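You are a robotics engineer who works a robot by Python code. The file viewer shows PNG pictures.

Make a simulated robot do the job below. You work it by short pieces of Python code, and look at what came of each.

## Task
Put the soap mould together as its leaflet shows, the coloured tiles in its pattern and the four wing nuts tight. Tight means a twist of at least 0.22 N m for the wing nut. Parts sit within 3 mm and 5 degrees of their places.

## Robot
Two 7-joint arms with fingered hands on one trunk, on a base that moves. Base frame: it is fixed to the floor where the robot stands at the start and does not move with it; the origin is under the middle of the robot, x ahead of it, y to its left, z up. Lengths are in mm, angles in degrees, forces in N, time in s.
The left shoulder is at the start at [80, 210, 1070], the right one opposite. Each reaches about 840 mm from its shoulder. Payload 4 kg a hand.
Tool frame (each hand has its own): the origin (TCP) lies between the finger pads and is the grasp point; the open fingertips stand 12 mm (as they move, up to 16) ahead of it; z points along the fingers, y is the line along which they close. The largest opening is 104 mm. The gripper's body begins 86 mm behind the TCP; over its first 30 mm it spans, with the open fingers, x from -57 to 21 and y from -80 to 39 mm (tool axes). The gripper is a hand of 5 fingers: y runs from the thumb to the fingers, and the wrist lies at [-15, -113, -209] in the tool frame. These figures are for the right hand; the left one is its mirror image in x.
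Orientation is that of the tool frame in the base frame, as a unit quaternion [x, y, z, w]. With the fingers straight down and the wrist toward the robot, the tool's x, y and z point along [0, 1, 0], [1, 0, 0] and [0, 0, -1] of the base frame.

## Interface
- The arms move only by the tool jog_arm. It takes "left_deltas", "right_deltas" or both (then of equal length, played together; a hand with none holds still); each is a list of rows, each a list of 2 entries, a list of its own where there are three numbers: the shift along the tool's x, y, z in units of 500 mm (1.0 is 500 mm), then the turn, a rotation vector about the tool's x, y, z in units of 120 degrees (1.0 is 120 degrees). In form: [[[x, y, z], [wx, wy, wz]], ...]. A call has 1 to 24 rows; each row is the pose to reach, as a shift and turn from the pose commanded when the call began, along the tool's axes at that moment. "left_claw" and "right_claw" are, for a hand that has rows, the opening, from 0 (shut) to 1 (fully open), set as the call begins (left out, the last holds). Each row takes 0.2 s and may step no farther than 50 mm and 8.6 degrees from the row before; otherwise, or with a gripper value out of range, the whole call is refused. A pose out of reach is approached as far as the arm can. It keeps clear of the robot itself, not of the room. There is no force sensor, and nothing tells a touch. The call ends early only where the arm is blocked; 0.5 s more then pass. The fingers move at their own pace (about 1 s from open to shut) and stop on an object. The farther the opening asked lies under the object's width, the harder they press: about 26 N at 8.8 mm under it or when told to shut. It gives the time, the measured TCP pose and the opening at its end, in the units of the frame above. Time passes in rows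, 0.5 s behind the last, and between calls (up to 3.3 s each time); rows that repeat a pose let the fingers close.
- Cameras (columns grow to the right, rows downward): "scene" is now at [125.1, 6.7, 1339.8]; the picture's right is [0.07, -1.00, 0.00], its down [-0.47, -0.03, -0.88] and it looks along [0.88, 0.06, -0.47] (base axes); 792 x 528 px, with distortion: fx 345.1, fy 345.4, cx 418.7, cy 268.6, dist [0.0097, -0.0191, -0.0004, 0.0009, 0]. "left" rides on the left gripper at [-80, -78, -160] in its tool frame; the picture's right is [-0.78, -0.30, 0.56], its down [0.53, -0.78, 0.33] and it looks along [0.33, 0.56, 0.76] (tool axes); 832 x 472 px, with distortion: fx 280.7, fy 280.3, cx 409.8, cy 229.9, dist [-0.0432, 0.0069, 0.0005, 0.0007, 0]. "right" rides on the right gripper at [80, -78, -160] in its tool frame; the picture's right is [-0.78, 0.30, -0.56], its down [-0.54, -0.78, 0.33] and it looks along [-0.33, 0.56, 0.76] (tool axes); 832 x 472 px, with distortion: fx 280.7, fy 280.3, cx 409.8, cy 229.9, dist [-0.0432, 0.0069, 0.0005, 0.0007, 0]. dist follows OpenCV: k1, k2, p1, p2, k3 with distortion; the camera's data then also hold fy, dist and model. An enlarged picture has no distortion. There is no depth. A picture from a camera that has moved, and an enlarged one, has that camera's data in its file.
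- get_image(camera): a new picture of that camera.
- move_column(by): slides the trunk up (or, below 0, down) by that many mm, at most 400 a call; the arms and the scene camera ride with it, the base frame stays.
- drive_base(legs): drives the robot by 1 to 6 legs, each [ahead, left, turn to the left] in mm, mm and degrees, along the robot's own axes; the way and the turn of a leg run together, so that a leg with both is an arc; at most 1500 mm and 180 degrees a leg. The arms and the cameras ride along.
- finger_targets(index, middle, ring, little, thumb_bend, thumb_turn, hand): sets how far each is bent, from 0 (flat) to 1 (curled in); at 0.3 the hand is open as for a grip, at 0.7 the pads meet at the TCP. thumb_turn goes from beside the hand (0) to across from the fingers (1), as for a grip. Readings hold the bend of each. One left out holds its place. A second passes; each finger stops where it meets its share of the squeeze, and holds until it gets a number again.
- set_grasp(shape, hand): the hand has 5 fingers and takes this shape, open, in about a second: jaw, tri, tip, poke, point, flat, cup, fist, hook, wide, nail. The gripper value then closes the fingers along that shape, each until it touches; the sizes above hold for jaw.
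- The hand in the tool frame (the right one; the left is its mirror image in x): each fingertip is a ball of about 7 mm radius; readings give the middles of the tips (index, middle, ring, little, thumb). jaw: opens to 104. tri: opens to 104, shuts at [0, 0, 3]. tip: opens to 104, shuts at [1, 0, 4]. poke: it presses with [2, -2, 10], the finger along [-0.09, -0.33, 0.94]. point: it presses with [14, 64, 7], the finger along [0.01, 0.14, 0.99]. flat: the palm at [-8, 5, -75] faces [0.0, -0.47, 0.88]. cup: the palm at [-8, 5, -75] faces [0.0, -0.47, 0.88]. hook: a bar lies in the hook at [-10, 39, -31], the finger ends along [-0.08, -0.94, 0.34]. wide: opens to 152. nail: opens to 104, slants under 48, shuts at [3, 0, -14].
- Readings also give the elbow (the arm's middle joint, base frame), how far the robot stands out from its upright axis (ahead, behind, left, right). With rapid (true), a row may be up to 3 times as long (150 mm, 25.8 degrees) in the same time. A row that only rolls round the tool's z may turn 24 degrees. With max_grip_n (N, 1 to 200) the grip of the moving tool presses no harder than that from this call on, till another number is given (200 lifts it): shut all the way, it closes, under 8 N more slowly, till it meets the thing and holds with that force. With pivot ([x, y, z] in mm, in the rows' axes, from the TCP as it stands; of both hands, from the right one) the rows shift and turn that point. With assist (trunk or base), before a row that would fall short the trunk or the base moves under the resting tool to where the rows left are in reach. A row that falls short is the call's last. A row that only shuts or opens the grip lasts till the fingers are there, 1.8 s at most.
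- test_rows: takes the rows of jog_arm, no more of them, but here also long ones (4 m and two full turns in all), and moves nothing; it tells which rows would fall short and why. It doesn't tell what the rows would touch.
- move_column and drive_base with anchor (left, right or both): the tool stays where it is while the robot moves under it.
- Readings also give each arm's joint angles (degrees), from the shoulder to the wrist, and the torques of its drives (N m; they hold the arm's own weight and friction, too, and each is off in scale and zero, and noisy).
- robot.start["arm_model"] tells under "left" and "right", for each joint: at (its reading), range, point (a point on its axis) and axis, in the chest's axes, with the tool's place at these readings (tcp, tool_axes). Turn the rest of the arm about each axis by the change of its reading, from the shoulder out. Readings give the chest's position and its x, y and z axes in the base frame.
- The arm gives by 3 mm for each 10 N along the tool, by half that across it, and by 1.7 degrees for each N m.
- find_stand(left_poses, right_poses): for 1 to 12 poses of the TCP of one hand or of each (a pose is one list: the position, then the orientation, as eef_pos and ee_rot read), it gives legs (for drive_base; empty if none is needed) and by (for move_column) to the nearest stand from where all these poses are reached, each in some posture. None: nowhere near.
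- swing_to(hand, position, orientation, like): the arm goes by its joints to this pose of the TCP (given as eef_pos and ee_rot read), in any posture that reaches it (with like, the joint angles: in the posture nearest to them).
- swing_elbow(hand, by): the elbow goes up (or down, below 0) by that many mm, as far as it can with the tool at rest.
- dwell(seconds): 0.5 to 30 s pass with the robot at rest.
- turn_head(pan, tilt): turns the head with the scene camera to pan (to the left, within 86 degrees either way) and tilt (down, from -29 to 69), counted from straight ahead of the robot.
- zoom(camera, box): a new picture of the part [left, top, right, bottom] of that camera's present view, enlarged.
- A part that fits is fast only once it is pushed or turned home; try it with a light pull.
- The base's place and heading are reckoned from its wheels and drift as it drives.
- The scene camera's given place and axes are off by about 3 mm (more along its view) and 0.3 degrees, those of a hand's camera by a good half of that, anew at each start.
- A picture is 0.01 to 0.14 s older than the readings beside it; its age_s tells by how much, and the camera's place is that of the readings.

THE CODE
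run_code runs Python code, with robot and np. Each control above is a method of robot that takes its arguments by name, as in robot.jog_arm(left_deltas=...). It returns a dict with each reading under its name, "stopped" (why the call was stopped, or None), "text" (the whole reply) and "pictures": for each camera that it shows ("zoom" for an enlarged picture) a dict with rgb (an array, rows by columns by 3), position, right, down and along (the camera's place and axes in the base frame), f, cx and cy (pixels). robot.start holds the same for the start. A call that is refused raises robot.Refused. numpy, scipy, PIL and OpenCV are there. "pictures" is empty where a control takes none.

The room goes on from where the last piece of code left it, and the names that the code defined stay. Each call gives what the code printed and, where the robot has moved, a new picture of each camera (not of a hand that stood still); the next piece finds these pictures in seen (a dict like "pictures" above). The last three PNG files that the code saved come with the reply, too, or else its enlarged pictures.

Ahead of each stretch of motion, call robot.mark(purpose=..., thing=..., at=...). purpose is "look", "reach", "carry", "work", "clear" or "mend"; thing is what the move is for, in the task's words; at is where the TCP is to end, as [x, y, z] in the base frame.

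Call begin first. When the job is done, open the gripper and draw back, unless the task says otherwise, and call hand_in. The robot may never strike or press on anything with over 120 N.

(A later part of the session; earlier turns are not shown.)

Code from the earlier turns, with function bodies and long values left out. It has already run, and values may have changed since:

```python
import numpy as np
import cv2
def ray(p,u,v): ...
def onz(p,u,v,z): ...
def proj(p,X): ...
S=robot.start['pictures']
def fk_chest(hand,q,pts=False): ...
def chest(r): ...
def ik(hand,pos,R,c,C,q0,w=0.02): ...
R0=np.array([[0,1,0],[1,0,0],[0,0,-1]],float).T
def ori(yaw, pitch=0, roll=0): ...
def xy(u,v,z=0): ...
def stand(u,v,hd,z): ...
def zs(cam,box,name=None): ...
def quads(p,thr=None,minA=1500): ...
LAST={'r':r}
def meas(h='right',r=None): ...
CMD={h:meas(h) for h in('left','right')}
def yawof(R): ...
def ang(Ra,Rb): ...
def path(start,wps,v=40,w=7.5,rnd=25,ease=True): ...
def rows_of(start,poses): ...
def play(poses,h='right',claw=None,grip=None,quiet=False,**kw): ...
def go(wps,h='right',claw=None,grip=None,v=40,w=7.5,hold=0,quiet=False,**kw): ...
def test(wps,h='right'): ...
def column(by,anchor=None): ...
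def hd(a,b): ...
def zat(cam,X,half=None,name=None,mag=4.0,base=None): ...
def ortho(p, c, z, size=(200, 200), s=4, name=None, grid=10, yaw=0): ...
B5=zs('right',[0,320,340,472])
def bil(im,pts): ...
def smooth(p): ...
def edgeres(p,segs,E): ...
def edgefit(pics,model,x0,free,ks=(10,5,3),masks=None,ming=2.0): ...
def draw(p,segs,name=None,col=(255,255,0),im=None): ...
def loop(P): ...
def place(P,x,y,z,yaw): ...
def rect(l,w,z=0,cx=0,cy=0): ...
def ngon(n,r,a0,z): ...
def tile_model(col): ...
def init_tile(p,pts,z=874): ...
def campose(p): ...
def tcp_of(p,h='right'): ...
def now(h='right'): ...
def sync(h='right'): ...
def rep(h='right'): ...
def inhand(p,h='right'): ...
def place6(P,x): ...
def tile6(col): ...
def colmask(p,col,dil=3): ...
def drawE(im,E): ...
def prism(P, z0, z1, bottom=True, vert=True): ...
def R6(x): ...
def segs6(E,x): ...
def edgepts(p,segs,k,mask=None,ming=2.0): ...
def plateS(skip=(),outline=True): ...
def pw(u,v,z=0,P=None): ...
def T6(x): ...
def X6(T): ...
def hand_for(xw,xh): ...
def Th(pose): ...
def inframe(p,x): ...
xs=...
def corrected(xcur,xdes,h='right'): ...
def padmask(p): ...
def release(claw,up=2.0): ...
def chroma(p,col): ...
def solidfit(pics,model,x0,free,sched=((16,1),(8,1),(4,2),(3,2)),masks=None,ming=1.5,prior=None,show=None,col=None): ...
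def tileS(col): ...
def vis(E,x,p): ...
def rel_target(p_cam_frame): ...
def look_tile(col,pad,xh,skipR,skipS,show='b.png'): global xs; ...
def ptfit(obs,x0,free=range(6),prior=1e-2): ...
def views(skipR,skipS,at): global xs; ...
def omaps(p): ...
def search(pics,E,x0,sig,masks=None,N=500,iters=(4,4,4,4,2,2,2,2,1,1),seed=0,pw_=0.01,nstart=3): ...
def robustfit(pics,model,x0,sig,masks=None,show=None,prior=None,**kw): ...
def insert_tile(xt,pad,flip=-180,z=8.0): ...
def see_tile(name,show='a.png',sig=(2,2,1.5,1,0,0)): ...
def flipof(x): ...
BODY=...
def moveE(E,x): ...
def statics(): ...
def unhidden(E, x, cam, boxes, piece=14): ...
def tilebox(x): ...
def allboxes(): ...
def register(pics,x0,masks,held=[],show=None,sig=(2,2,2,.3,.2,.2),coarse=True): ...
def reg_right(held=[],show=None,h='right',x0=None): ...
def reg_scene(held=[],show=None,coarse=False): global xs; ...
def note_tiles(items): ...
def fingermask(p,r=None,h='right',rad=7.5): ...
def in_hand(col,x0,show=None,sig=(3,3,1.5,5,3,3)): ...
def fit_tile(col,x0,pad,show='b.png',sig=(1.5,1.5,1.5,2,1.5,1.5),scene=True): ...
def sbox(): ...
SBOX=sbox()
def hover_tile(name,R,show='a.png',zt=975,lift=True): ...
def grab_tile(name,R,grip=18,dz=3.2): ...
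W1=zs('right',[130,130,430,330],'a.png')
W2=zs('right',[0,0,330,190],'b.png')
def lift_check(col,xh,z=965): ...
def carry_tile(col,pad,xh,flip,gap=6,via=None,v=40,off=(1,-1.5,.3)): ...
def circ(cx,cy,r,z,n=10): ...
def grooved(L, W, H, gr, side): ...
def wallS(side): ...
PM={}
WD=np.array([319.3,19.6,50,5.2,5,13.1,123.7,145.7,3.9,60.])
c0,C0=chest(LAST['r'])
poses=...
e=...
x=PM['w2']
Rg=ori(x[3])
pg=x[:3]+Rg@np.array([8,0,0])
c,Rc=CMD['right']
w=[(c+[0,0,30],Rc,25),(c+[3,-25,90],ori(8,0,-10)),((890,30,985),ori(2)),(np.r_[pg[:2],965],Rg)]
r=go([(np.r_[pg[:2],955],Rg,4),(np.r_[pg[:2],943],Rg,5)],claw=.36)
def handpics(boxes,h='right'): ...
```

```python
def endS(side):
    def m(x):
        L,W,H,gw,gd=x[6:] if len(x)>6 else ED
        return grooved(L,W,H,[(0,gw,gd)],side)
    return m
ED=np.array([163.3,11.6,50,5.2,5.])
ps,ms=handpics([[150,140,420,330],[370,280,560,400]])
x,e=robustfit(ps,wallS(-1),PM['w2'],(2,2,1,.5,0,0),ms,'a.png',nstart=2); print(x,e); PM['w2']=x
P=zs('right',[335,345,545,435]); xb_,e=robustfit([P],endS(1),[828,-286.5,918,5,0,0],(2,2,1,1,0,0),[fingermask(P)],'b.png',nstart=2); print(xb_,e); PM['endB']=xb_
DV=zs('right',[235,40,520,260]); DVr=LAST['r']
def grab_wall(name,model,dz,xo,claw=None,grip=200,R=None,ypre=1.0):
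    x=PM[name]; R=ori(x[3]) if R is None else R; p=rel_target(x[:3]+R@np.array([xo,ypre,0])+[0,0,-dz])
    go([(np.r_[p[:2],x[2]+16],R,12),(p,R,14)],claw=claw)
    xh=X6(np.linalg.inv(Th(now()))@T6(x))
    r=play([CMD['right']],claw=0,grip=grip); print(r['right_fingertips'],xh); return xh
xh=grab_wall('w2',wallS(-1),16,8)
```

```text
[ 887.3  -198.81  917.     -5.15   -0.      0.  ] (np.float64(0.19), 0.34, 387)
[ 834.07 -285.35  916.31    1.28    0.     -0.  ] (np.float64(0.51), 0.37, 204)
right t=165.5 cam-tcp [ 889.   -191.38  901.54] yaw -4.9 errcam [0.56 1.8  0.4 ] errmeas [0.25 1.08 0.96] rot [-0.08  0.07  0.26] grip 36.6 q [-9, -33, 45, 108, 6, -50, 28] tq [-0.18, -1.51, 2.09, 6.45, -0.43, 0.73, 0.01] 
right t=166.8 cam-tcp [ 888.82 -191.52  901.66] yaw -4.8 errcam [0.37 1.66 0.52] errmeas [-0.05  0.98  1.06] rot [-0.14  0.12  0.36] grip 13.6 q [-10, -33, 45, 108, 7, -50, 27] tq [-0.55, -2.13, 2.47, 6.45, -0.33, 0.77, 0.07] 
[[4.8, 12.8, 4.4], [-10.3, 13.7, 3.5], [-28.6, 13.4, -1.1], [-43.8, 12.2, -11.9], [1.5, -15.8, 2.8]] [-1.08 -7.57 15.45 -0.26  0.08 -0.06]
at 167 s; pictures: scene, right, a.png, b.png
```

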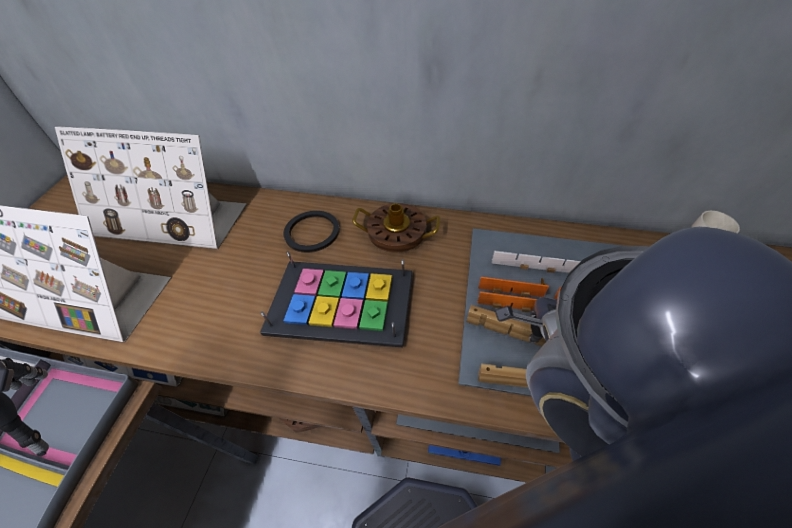

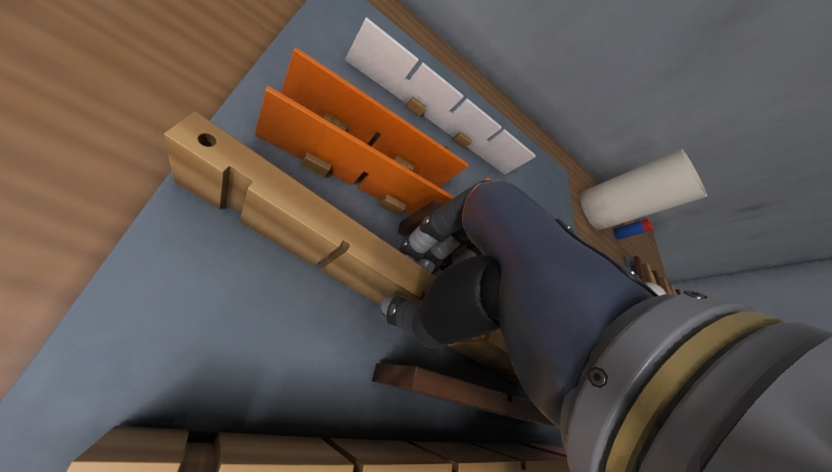

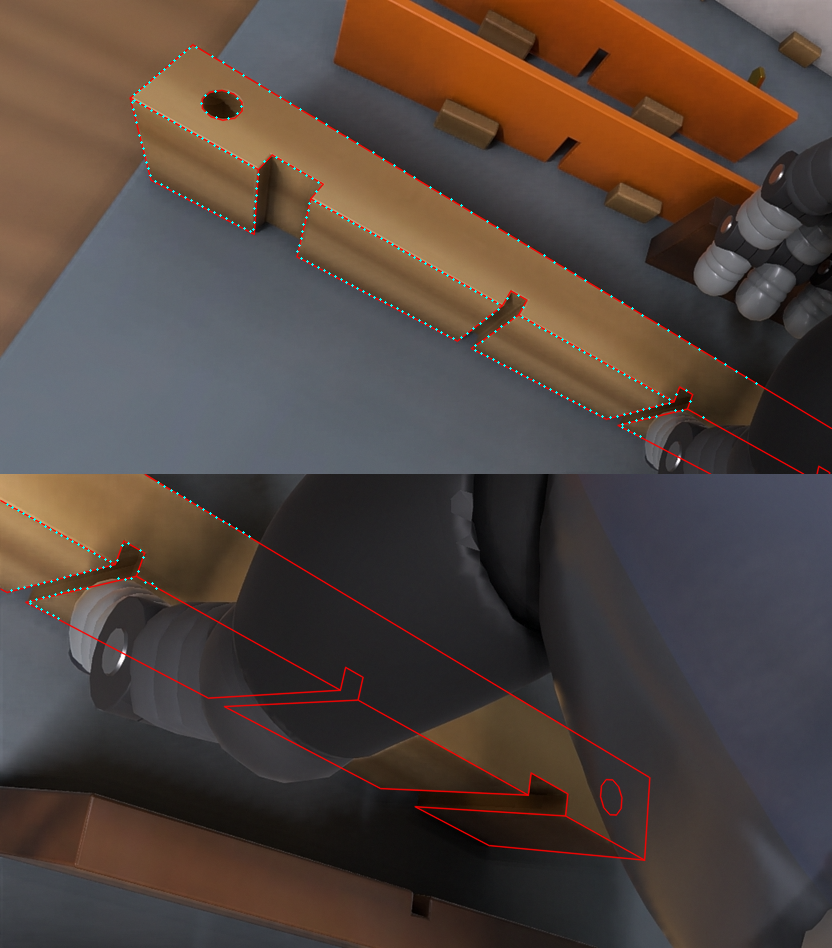

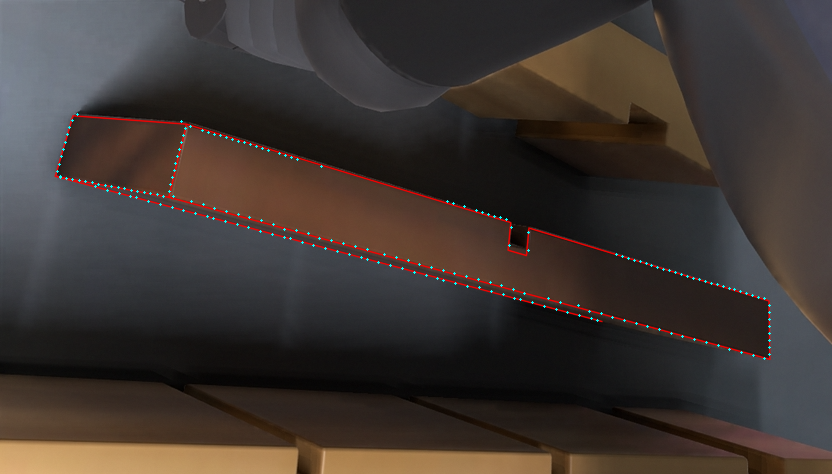

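```python
s_=seen['scene']; print('lamp',[onz(s_,*v,z).round() for v,z in [((397,251),860),((366,234),875),((356,212),905),((355,222),905),((396,206),950)]])
def fingermask(p,r=None,h='right',rad=7.5):
    r=r or LAST['r']; q=inhand(p,h); m=np.ones(p['rgb'].shape[:2],np.uint8); sx=1 if h=='right' else -1
    nail=r[h+'_shape']=='nail'
    for i,t in enumerate(r[h+'_fingertips']):
        t=np.array(t)
        if i in(2,3) and t[2]<-30: continue
        if i==1 and t[2]<-30: pts=[t,np.array([-9*sx,8,-33]),np.array([-9*sx,30,-38])]; rs=[8,9,9]
        elif i<4: pts=[t,t+[0,13,-12],t+[0,26,-30]] if nail else [t,t+[0,8,-22],t+[-2*sx,16,-50]]; rs=[rad,rad+2,rad+4]
        elif nail: pts=[t,t+[0,-23,-5],t+[-2*sx,-24,-45]]; rs=[rad+1.5,rad+3,rad+5]
        else: pts=[t+[0,-1,2],t+[0,-8,-22],t+[-2*sx,-14,-52]]; rs=[rad+1,rad+3,rad+5]
        for k in range(len(pts)-1):
            for s in np.linspace(0,1,8):
                X=R0@(pts[k]*(1-s)+pts[k+1]*s); c=proj(q,X)[0]; rr=(rs[k]*(1-s)+rs[k+1]*s)*q['f']/((X-q['position'])@q['along'])
                cv2.circle(m,(int(c[0]),int(c[1])),int(rr),0,-1)
    b=dict(S[h])
    for k in('position','right','down','along'): b[k]=p[k]
    B_=BODY if nail else np.array([(460,207),(474,178),(512,176),(662,286),(832,318),(832,472),(560,472),(555,428),(520,385),(497,333),(440,351),(417,320),(436,272),(474,252)],float)
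    poly=B_ if h=='right' else np.c_[832-B_[:,0]-2,B_[:,1]]
    pts=np.array([proj(p,np.array(p['position'])+100*ray(b,*v)[1])[0] for v in poly])
    cv2.fillPoly(m,[np.round(pts).astype(np.int32)],0); return m
robot.mark(purpose='carry',thing='back long wall',at=[962,294,912])
c,Rc=CMD['right']
r=go([(c+[0,0,8],Rc,6),(c+[0,0,92],Rc,30)]); print(r['right_fingertips'])
WB=[[150,100,420,330],[400,280,560,400]]
def inhand_fit(model,xh,boxes,sig=(1.5,1.5,1.5,1.5,2,1.5),show='a.png'):
    ps,ms=handpics(boxes); x,e=robustfit([inhand(p) for p in ps],model,xh,sig,ms,show); print('in hand',x,e); return x
xh=inhand_fit(wallS(-1),xh,WB)
```

```text
lamp [array([1079.,  192.,  860.]), array([1107.,  293.,  875.]), array([1157.,  339.,  905.]), array([1117.,  327.,  905.]), array([1163.,  215.,  950.])]
right t=168.4 cam-tcp [ 888.28 -193.2   993.06] yaw -5.0 errcam [-0.17 -0.02 -0.07] errmeas [-0.65  1.08 -0.84] rot [-0.09  0.14  0.12] grip 10.3 q [-14, -33, 58, 122, 14, -68, 23] tq [-0.66, -1.68, 2.66, 6.38, -0.42, 0.85, 0.01] 
[[4.1, 15.3, 5.1], [-11.9, 13.4, 3.7], [-28.7, 12.0, -0.2], [-42.1, 9.8, -12.6], [1.1, -14.7, 2.6]]
in hand [-0.05 -7.57 15.68 -3.21  1.12  1.35] (np.float64(0.01), 0.49, 104)
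at 168 s; pictures: scene, right, a.png
```

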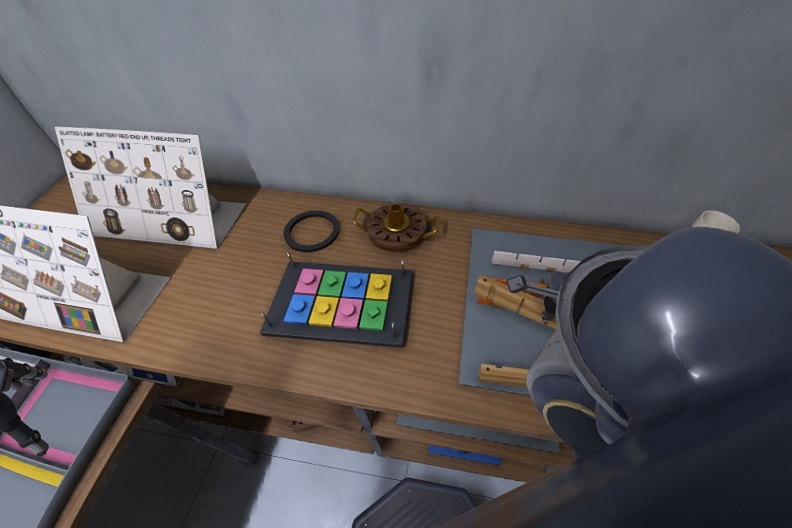

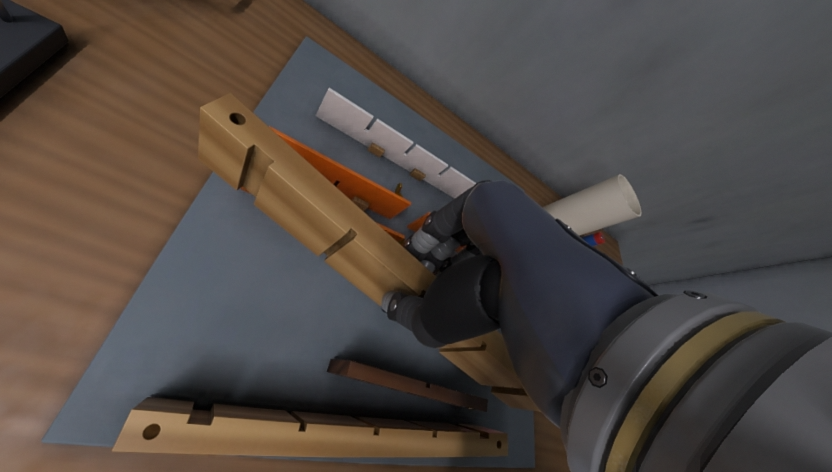

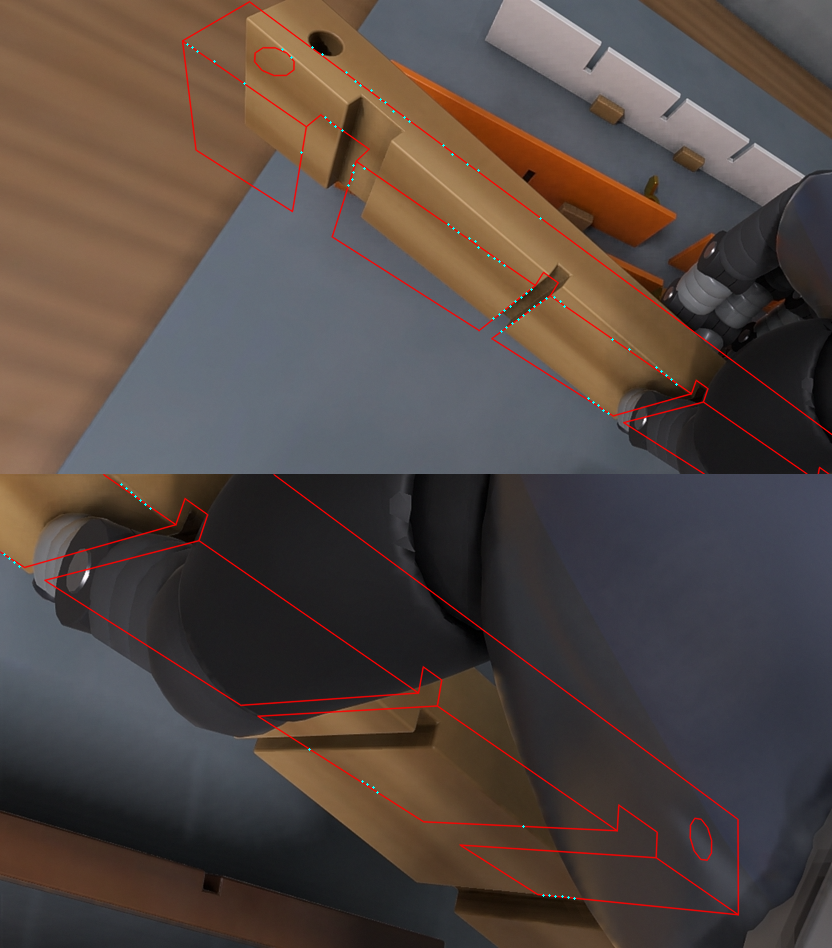

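```python
WB=[[180,80,440,330],[400,290,570,425]]
xh=inhand_fit(wallS(-1),[0,-7.6,15.6,-9,0,0],WB,sig=(2,2,2,3,3,3))
P=zs('right',[315,345,505,425]); x_,e=robustfit([P],endS(1),PM['endB'],(2,2,1,1.5,0,0),[fingermask(P)],'b.png',nstart=2); print(x_,PM['endB'],e)
WP=[zs('right',[100,385,320,470]),zs('right',[300,400,520,470])]; x_,e=robustfit(WP,wallS(1),PM['w1'],(2,2,1,.5,0,0),None,'c.png',nstart=2); print(x_,PM['w1'],e)
```

```text
in hand [-1.23 -9.81 15.09 -9.16  0.89  1.09] (np.float64(0.19), 0.19, 441)
[ 833.66 -286.94  916.86    1.24    0.     -0.  ] [ 834.07 -285.35  916.31    1.28    0.     -0.  ] (np.float64(0.57), 0.34, 161)
[ 786.66 -245.23  918.14    6.79   -0.     -0.  ] [ 787.46 -244.72  918.08    6.71    0.      0.  ] (np.float64(0.33), 0.23, 724)
at 168 s; pictures: a.png, b.png, c.png
```

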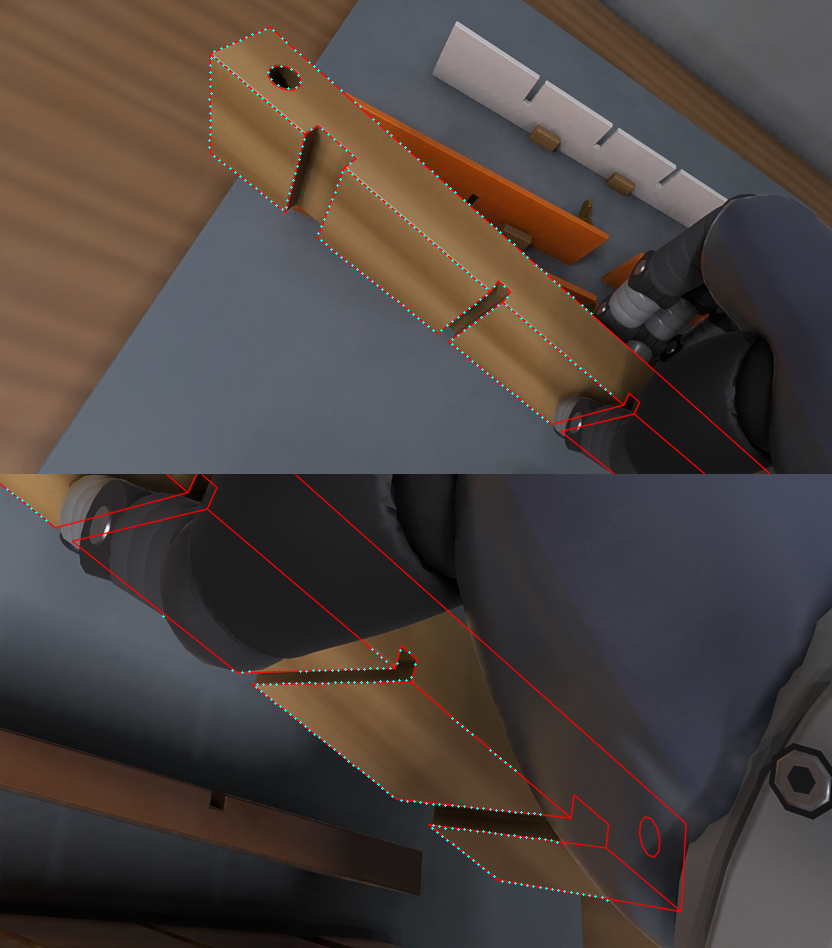

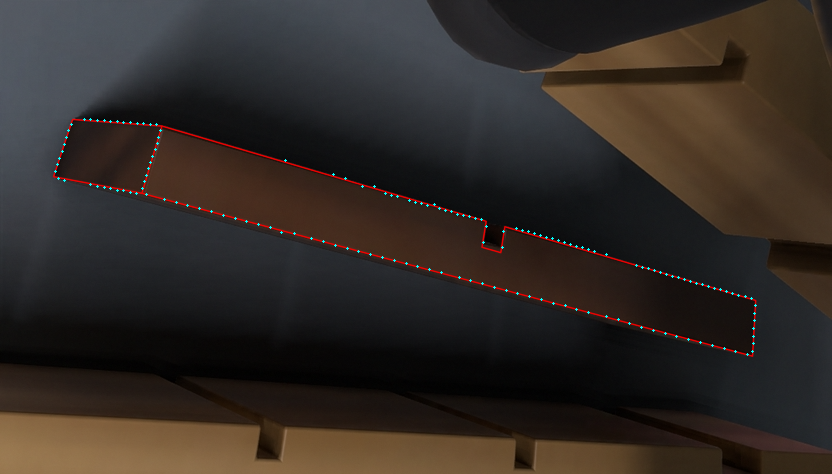

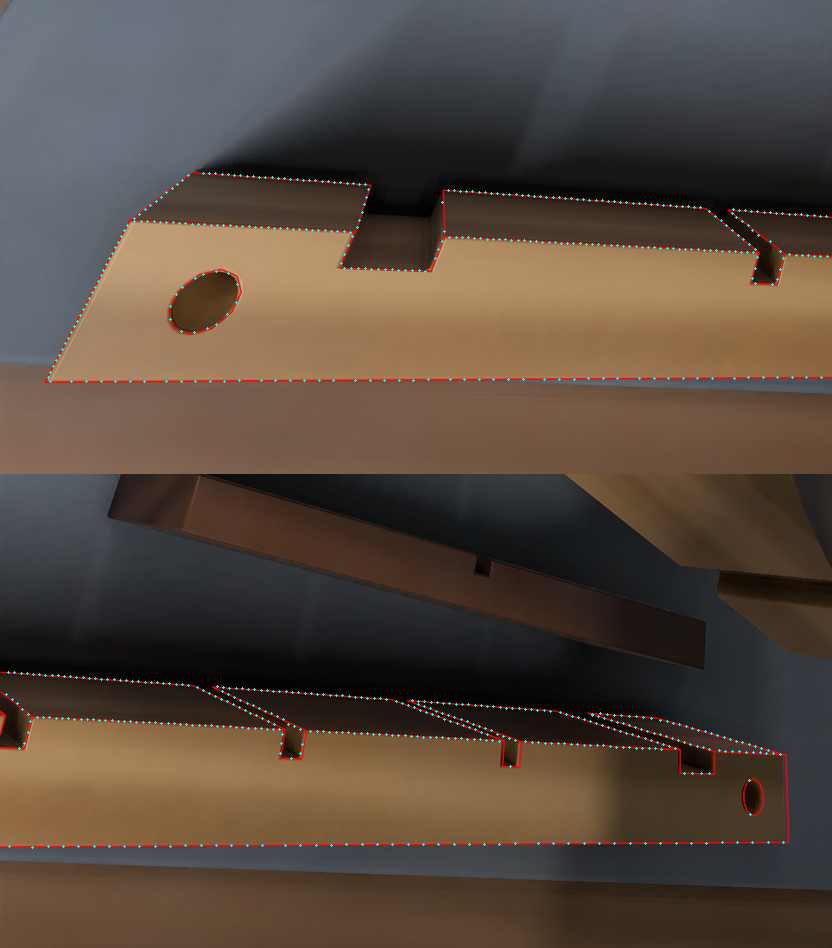

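```python
PL=np.array([877.4,272.8,878.8,8.58,0,0])
def P6(x): return X6(T6(PL)@T6(np.array(x,float)))
def est(xh): return X6(np.linalg.inv(T6(PL))@Th(now())@T6(xh))
p,R=hand_for(P6([88,0,120,0,0,0]),xh); p=p+[1,-2.5,-.5]
c,Rc=CMD['right']; w=[((940,30,1005),ori(8)),(p+[-2,-15,14],R),(p,R,15)]
test(w); r=go(w,v=38,w=5); print(r['right_fingertips'])
xh=inhand_fit(wallS(-1),xh,WB,sig=(1,1,1,1,1.5,1),show='c.png'); print(est(xh))
```

```text
every row is in reach
right fingertips at the last pose, as now bent (base frame): [[976.0, 302.0, 978.0], [979.0, 286.0, 979.0], [982.0, 270.0, 984.0], [985.0, 257.0, 996.0], [949.0, 290.0, 980.0]]
right t=172.1 cam-tcp [961.94 295.63 981.85] yaw 17.6 errcam [-1.97  2.67 -1.2 ] errmeas [-1.61  2.34 -1.16] rot [ 0.14 -0.06 -0.13] grip 10.2 q [-28, 45, 43, 59, -46, -60, 27] tq [-0.45, 15.58, -2.95, 6.93, -0.55, 0.87, 0.03] 
[[5.2, 13.0, 4.3], [-11.2, 13.0, 4.3], [-27.5, 12.5, 0.4], [-44.4, 9.7, -12.8], [-2.9, -16.0, 3.3]]
in hand [ -2.59 -12.76  14.79  -4.48   1.64  -0.71] (np.float64(0.09), 0.17, 388)
[ 86.14  -2.85 118.     4.57   0.78  -1.8 ]
at 172 s; pictures: scene, right, c.png
```

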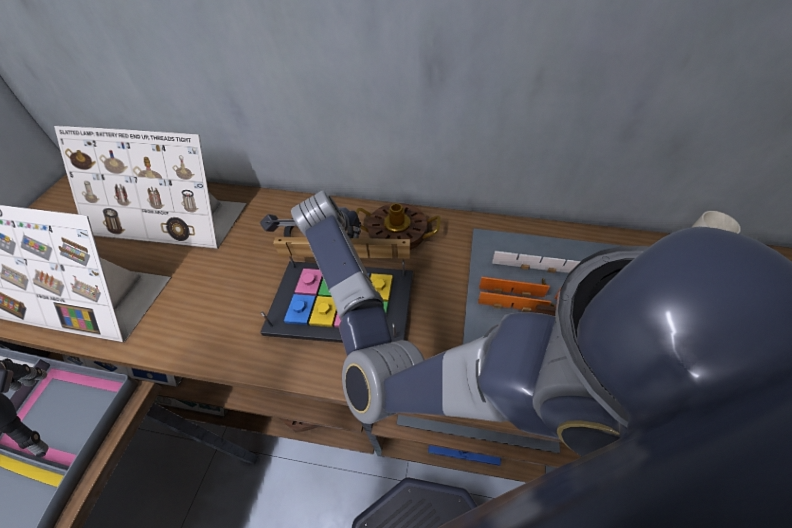

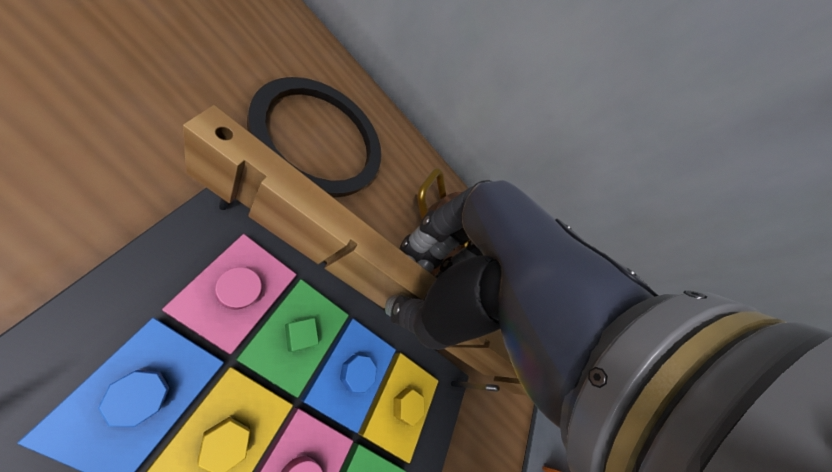

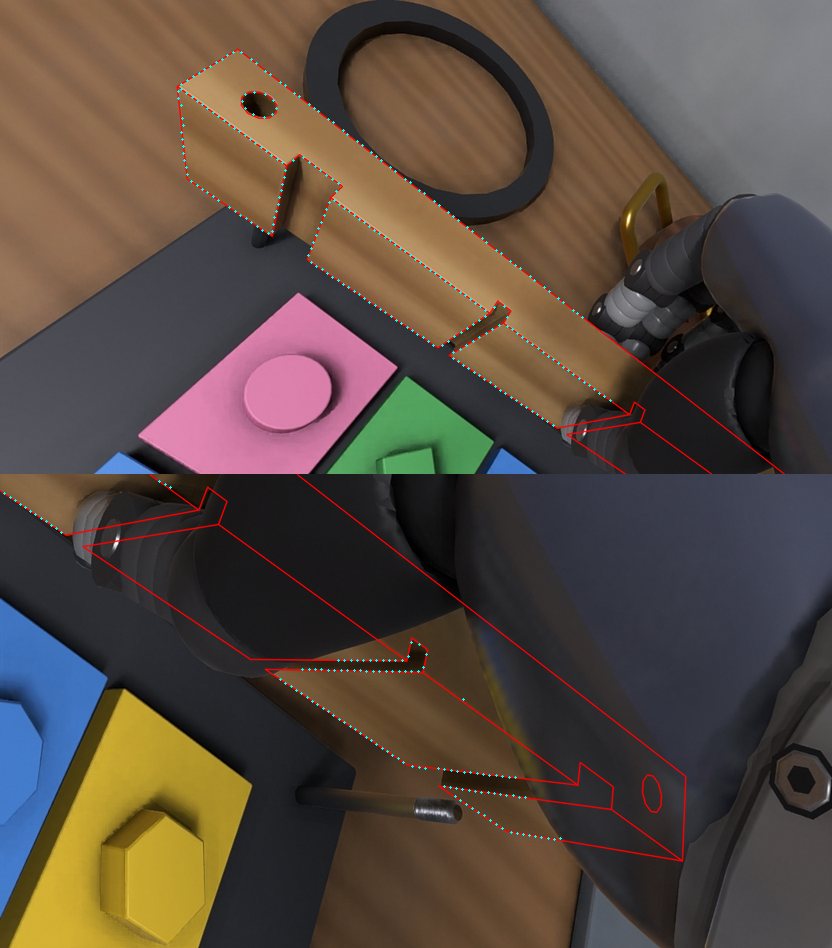

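```python
def boxof(x,L,W,H,m=1): return (np.array(x,float),[-W/2-m,-L/2-m,-H-m],[W/2+m,L/2+m,m])
def armmask(p,r=None,h='right',pad=0):
    # mask the arm and hand out of a scene picture (p in the world frame)
    r=r or LAST['r']; c,C=chest(r); pt,Rt,P,A=fk_chest(h,r[h+'_joint angles'],True); P=P@C.T+c
    tp,R=meas(h,r); sx=1 if h=='right' else -1; T=lambda v:tp+R@(np.array(v,float)*[sx,1,1])
    caps=[(P[1],P[3],62,58),(P[3],P[5],58,48),(P[5],T([-15,-30,-110]),50,40),(T([-15,-20,-100]),T([-15,22,-65]),40,38),(T([0,-40,-80]),T([0,-25,-15]),20,12),(T([0,40,-45]),T([0,20,-5]),14,12),(T([-20,40,-45]),T([-20,20,-5]),14,12),(T([84,-86,-172]),T([84,-86,-172]),30,30),(T([84,-86,-172]),T([0,-90,-180]),14,14)]
    m=np.ones(p['rgb'].shape[:2],np.uint8)
    for a,b,r1,r2 in caps:
        for s in np.linspace(0,1,14):
            X=a*(1-s)+b*s; d=(X-p['position'])@p['along']
            if d<60: continue
            u=proj(p,X)[0]
            if abs(u).max()<5000: cv2.circle(m,(int(u[0]),int(u[1])),int((r1*(1-s)+r2*s+pad)*p['f']/d),0,-1)
    return m
def reg_scene(held=[],show=None,coarse=False):
    global xs
    P=zs('scene',SBOX); xs,e=register([P],xs,[armmask(P,pad=4)],held,show,coarse=coarse); return xs,e
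def fit_part(model,x0,dims,hb,sig=(1,1,1,.6,.6,1),scene_at=None,show='b.png',smag=4.4):
    held=[boxof(x0,*dims,m=3)]
    xr,e1=reg_right(held,'a.png'); ps,ms=handpics(hb); pics=[inframe(p,xr) for p in ps]
    print('R',xr,e1)
    if scene_at is not None:
        _,e2=reg_scene(held); print('S',xs,e2)
        for a in scene_at:
            P=zat('scene',xs[:3]+R6(xs)@np.array(a,float),mag=smag); ms.append(armmask(P)); pics.append(inframe(P,xs))
    xt,e=robustfit(pics,model,x0,sig,ms,show)
    global XH; XH=X6(np.linalg.inv(Th(now()))@T6(xr)@T6(xt))
    print('part',xt,e,'| in hand',XH); return xt
def holes(xt):
    for s in(1,-1): print('  hole bottom',place6([[0,s*145.8,-50]],xt)[0])
xt=fit_part(wallS(-1),est(xh),(320,20,50),WB,scene_at=[(88,0,85)]); holes(xt)
```

```text
R [876.79 272.78 878.55   8.51   0.23   0.06] (0.28, 0.24, 794)
S [876.27 277.24 880.29   8.9    0.02  -0.36] (0.0, 0.11, 137)
part [ 86.62  -2.44 118.38   4.67   0.59  -1.85] (np.float64(0.21), 0.22, 579) | in hand [ -2.61 -12.86  14.81  -4.46   1.68  -0.71]
  hole bottom [ 76.27 143.51  69.92]
  hole bottom [ 100.1  -147.1    66.89]
at 172 s; pictures: a.png, b.png
```

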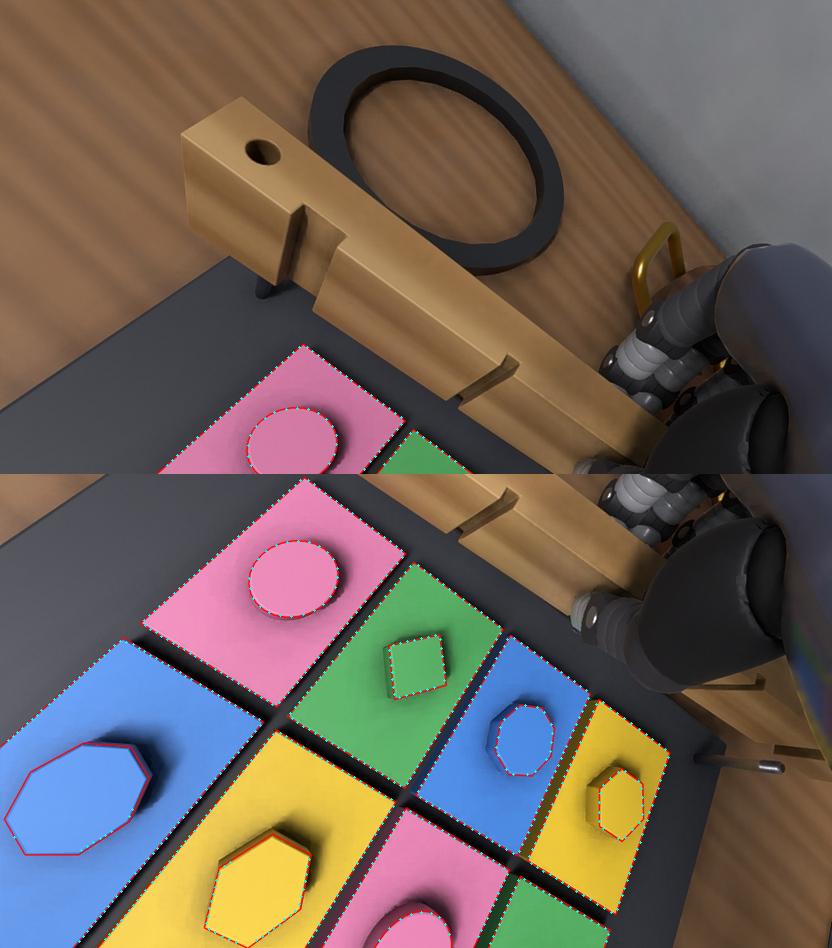

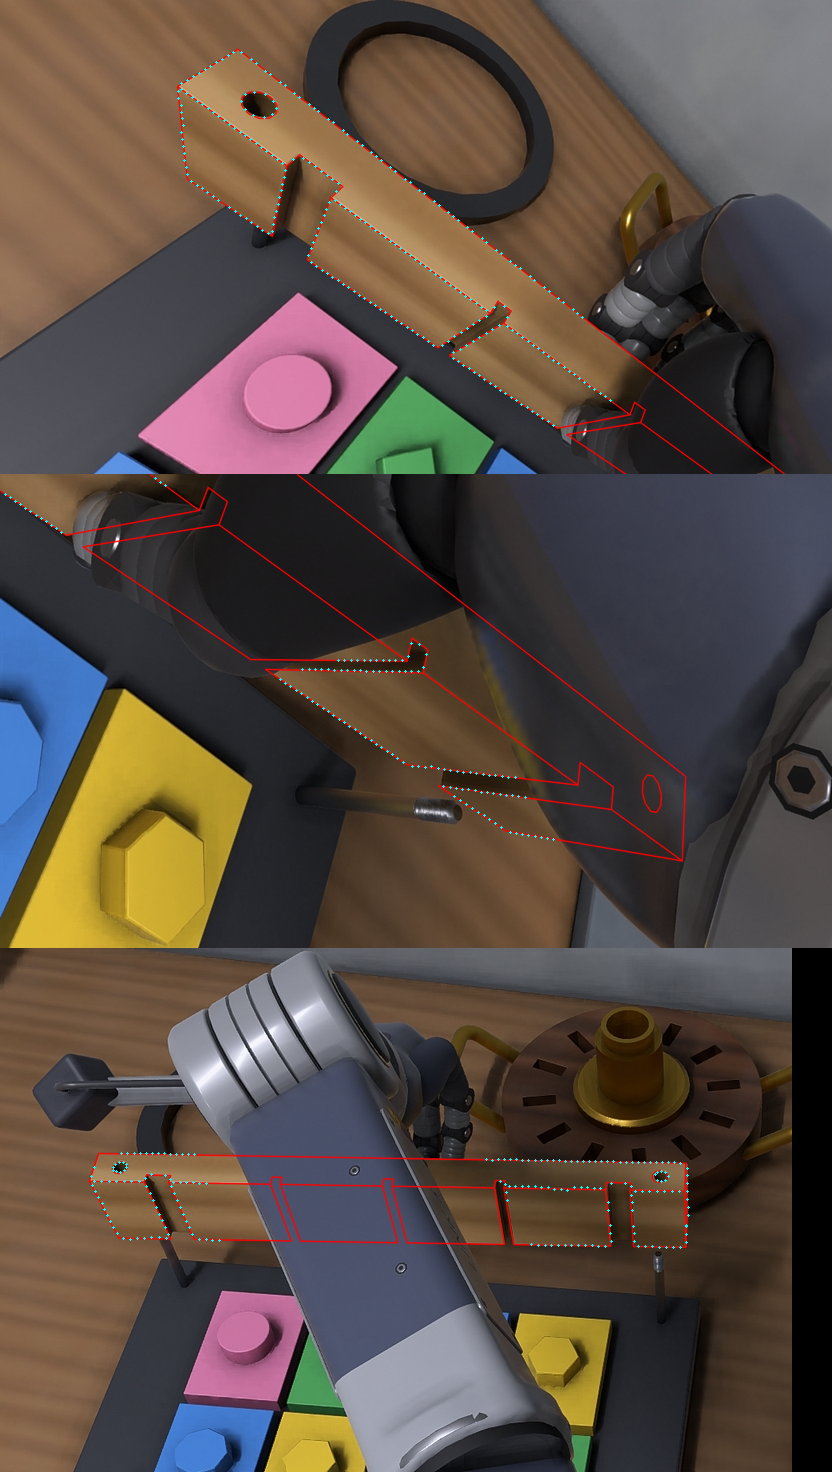

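```python
RODS={'BL':(88,146),'BR':(88,-146),'FL':(-88,146),'FR':(-88,-146)}
def rodsegs(cam,names=RODS):
    out=[]
    for n in names:
        c=np.r_[RODS[n],0.]; d=(np.array(cam)-c)[:2]; d/=np.linalg.norm(d); t=np.r_[-d[1],d[0],0]*3
        out+=[(c+t,c+t+[0,0,61]),(c-t,c-t+[0,0,61])]+loop(ngon(10,2,0,62)+c)
    return out
r=go([corrected(xt,[88,0,115.5,0,0,0])],v=4,w=1.5); print(r['right_fingertips'])
xt=fit_part(wallS(-1),[88,0,115.5,0,0,0],(320,20,50),WB,sig=(1,1,1,1.5,.8,1),scene_at=[(88,0,85)]); holes(xt)
xr,e=reg_right([boxof(xt,320,20,50,3)]); P=inframe(zs('right',[430,345,570,425]),xr); draw(P,rodsegs(P['position'],['BR']),'c.png',(0,255,0));
```

```text
right t=174.1 cam-tcp [964.16 295.06 980.38] yaw 13.3 errcam [-1.1  -0.23  0.38] errmeas [-1.26  0.71 -1.2 ] rot [-0.02  0.01  0.22] grip 9.8 q [-26, 48, 42, 55, -50, -63, 33] tq [-0.07, 16.22, -2.99, 6.38, -0.64, 0.78, 0.05] 
[[7.6, 12.7, 4.3], [-9.9, 13.3, 2.5], [-28.4, 11.2, -0.4], [-41.9, 9.1, -12.4], [-1.1, -16.0, 3.1]]
R [876.81 271.28 879.08   8.59   0.13   0.06] (0.27, 0.24, 763)
S [876.24 277.22 880.2    8.88   0.01  -0.36] (0.0, 0.09, 118)
part [ 87.8   -0.67 116.63  -0.19  -0.05  -0.42] (np.float64(0.19), 0.3, 578) | in hand [ -3.19 -11.6   14.88  -4.92   1.68  -1.19]
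  hole bottom [ 88.64 145.08  66.49]
  hole bottom [  87.69 -146.52   66.76]
at 174 s; pictures: scene, right, a.png, b.png, c.png
```

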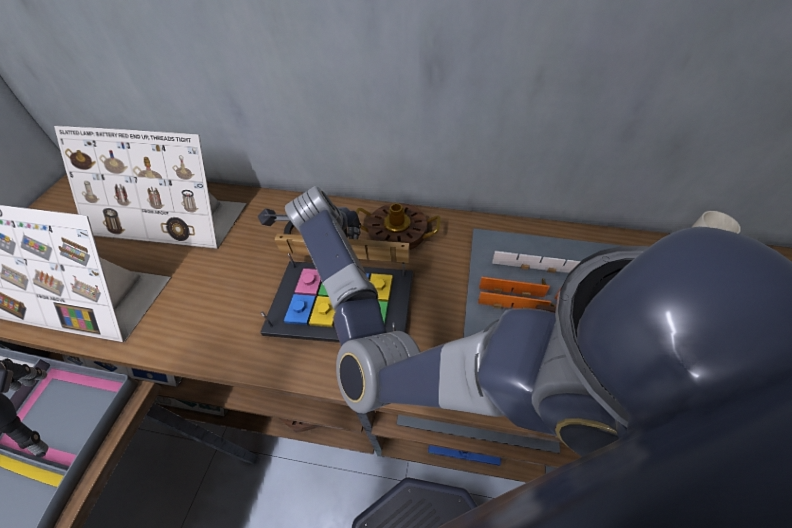

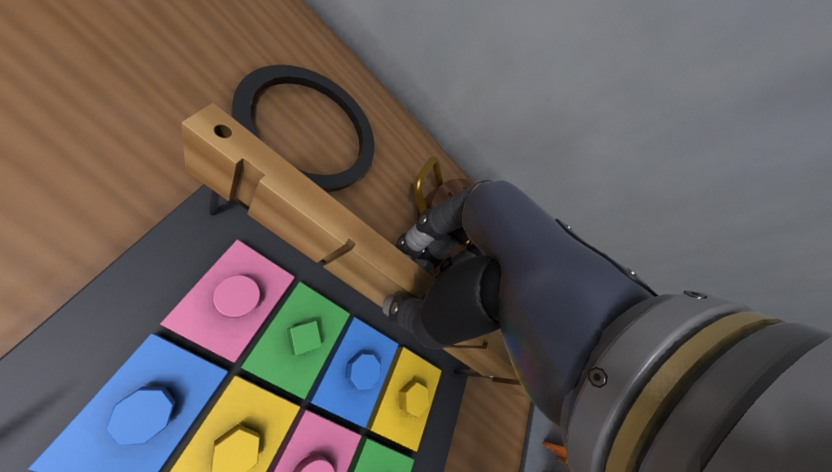

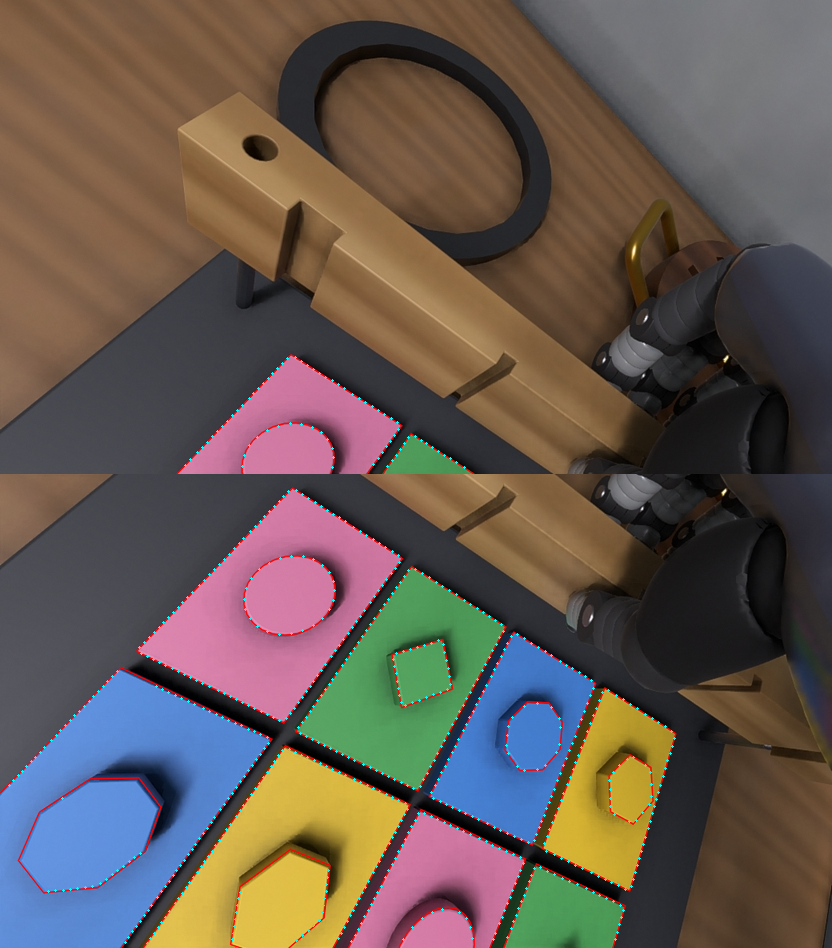

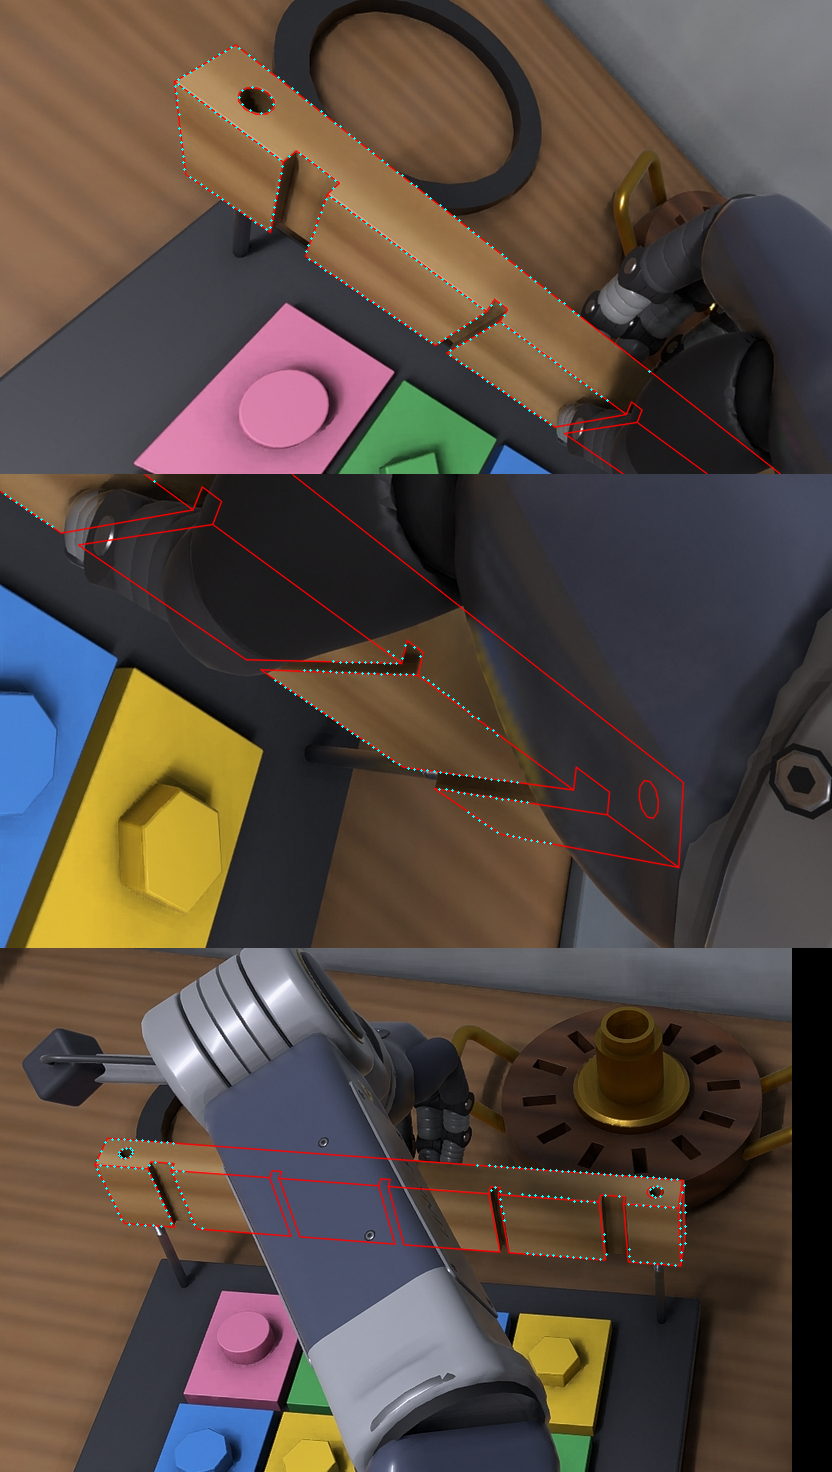

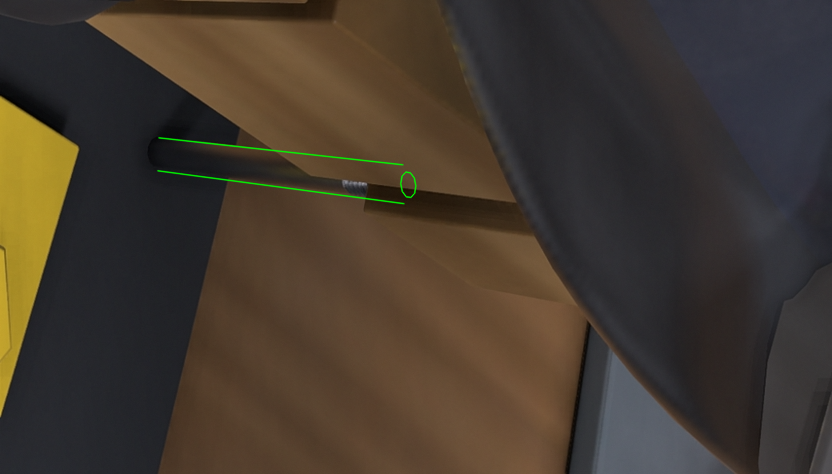

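```python
r=go([corrected(xt,[88,0,114.5,0,0,0]),corrected(xt,[88,0,104,0,0,0])],v=3,w=1); print(r['right_fingertips'])
xt=fit_part(wallS(-1),[88,0,104.5,0,0,0],(320,20,50),WB,sig=(1,1,2,1,1.2,1),scene_at=[(88,0,75)]); holes(xt)
```

```text
right t=175.6 cam-tcp [965.78 296.41 967.46] yaw 13.3 errcam [0.56 0.43 0.09] errmeas [-1.11 -0.08 -0.27] rot [-0.22  0.05  0.05] grip 10.2 q [-25, 48, 42, 52, -50, -61, 34] tq [-0.1, 16.45, -2.77, 6.61, -0.54, 0.8, 0.0] 
[[6.1, 14.3, 5.3], [-9.9, 13.3, 2.5], [-28.0, 9.9, 0.1], [-42.2, 8.0, -12.1], [0.9, -15.6, 2.7]]
R [877.59 272.41 878.27   8.6    0.12   0.07] (0.26, 0.21, 764)
S [876.2  277.24 880.24   8.88   0.    -0.38] (0.0, 0.09, 128)
part [ 89.07   0.08 104.72  -5.24  -0.98   0.9 ] (np.float64(0.15), 0.28, 636) | in hand [ -2.85 -10.95  15.05  -9.95   0.98  -0.19]
  hole bottom [101.48 144.48  52.24]
  hole bottom [  74.94 -145.87   57.22]
at 176 s; pictures: scene, right, a.png, b.png
```

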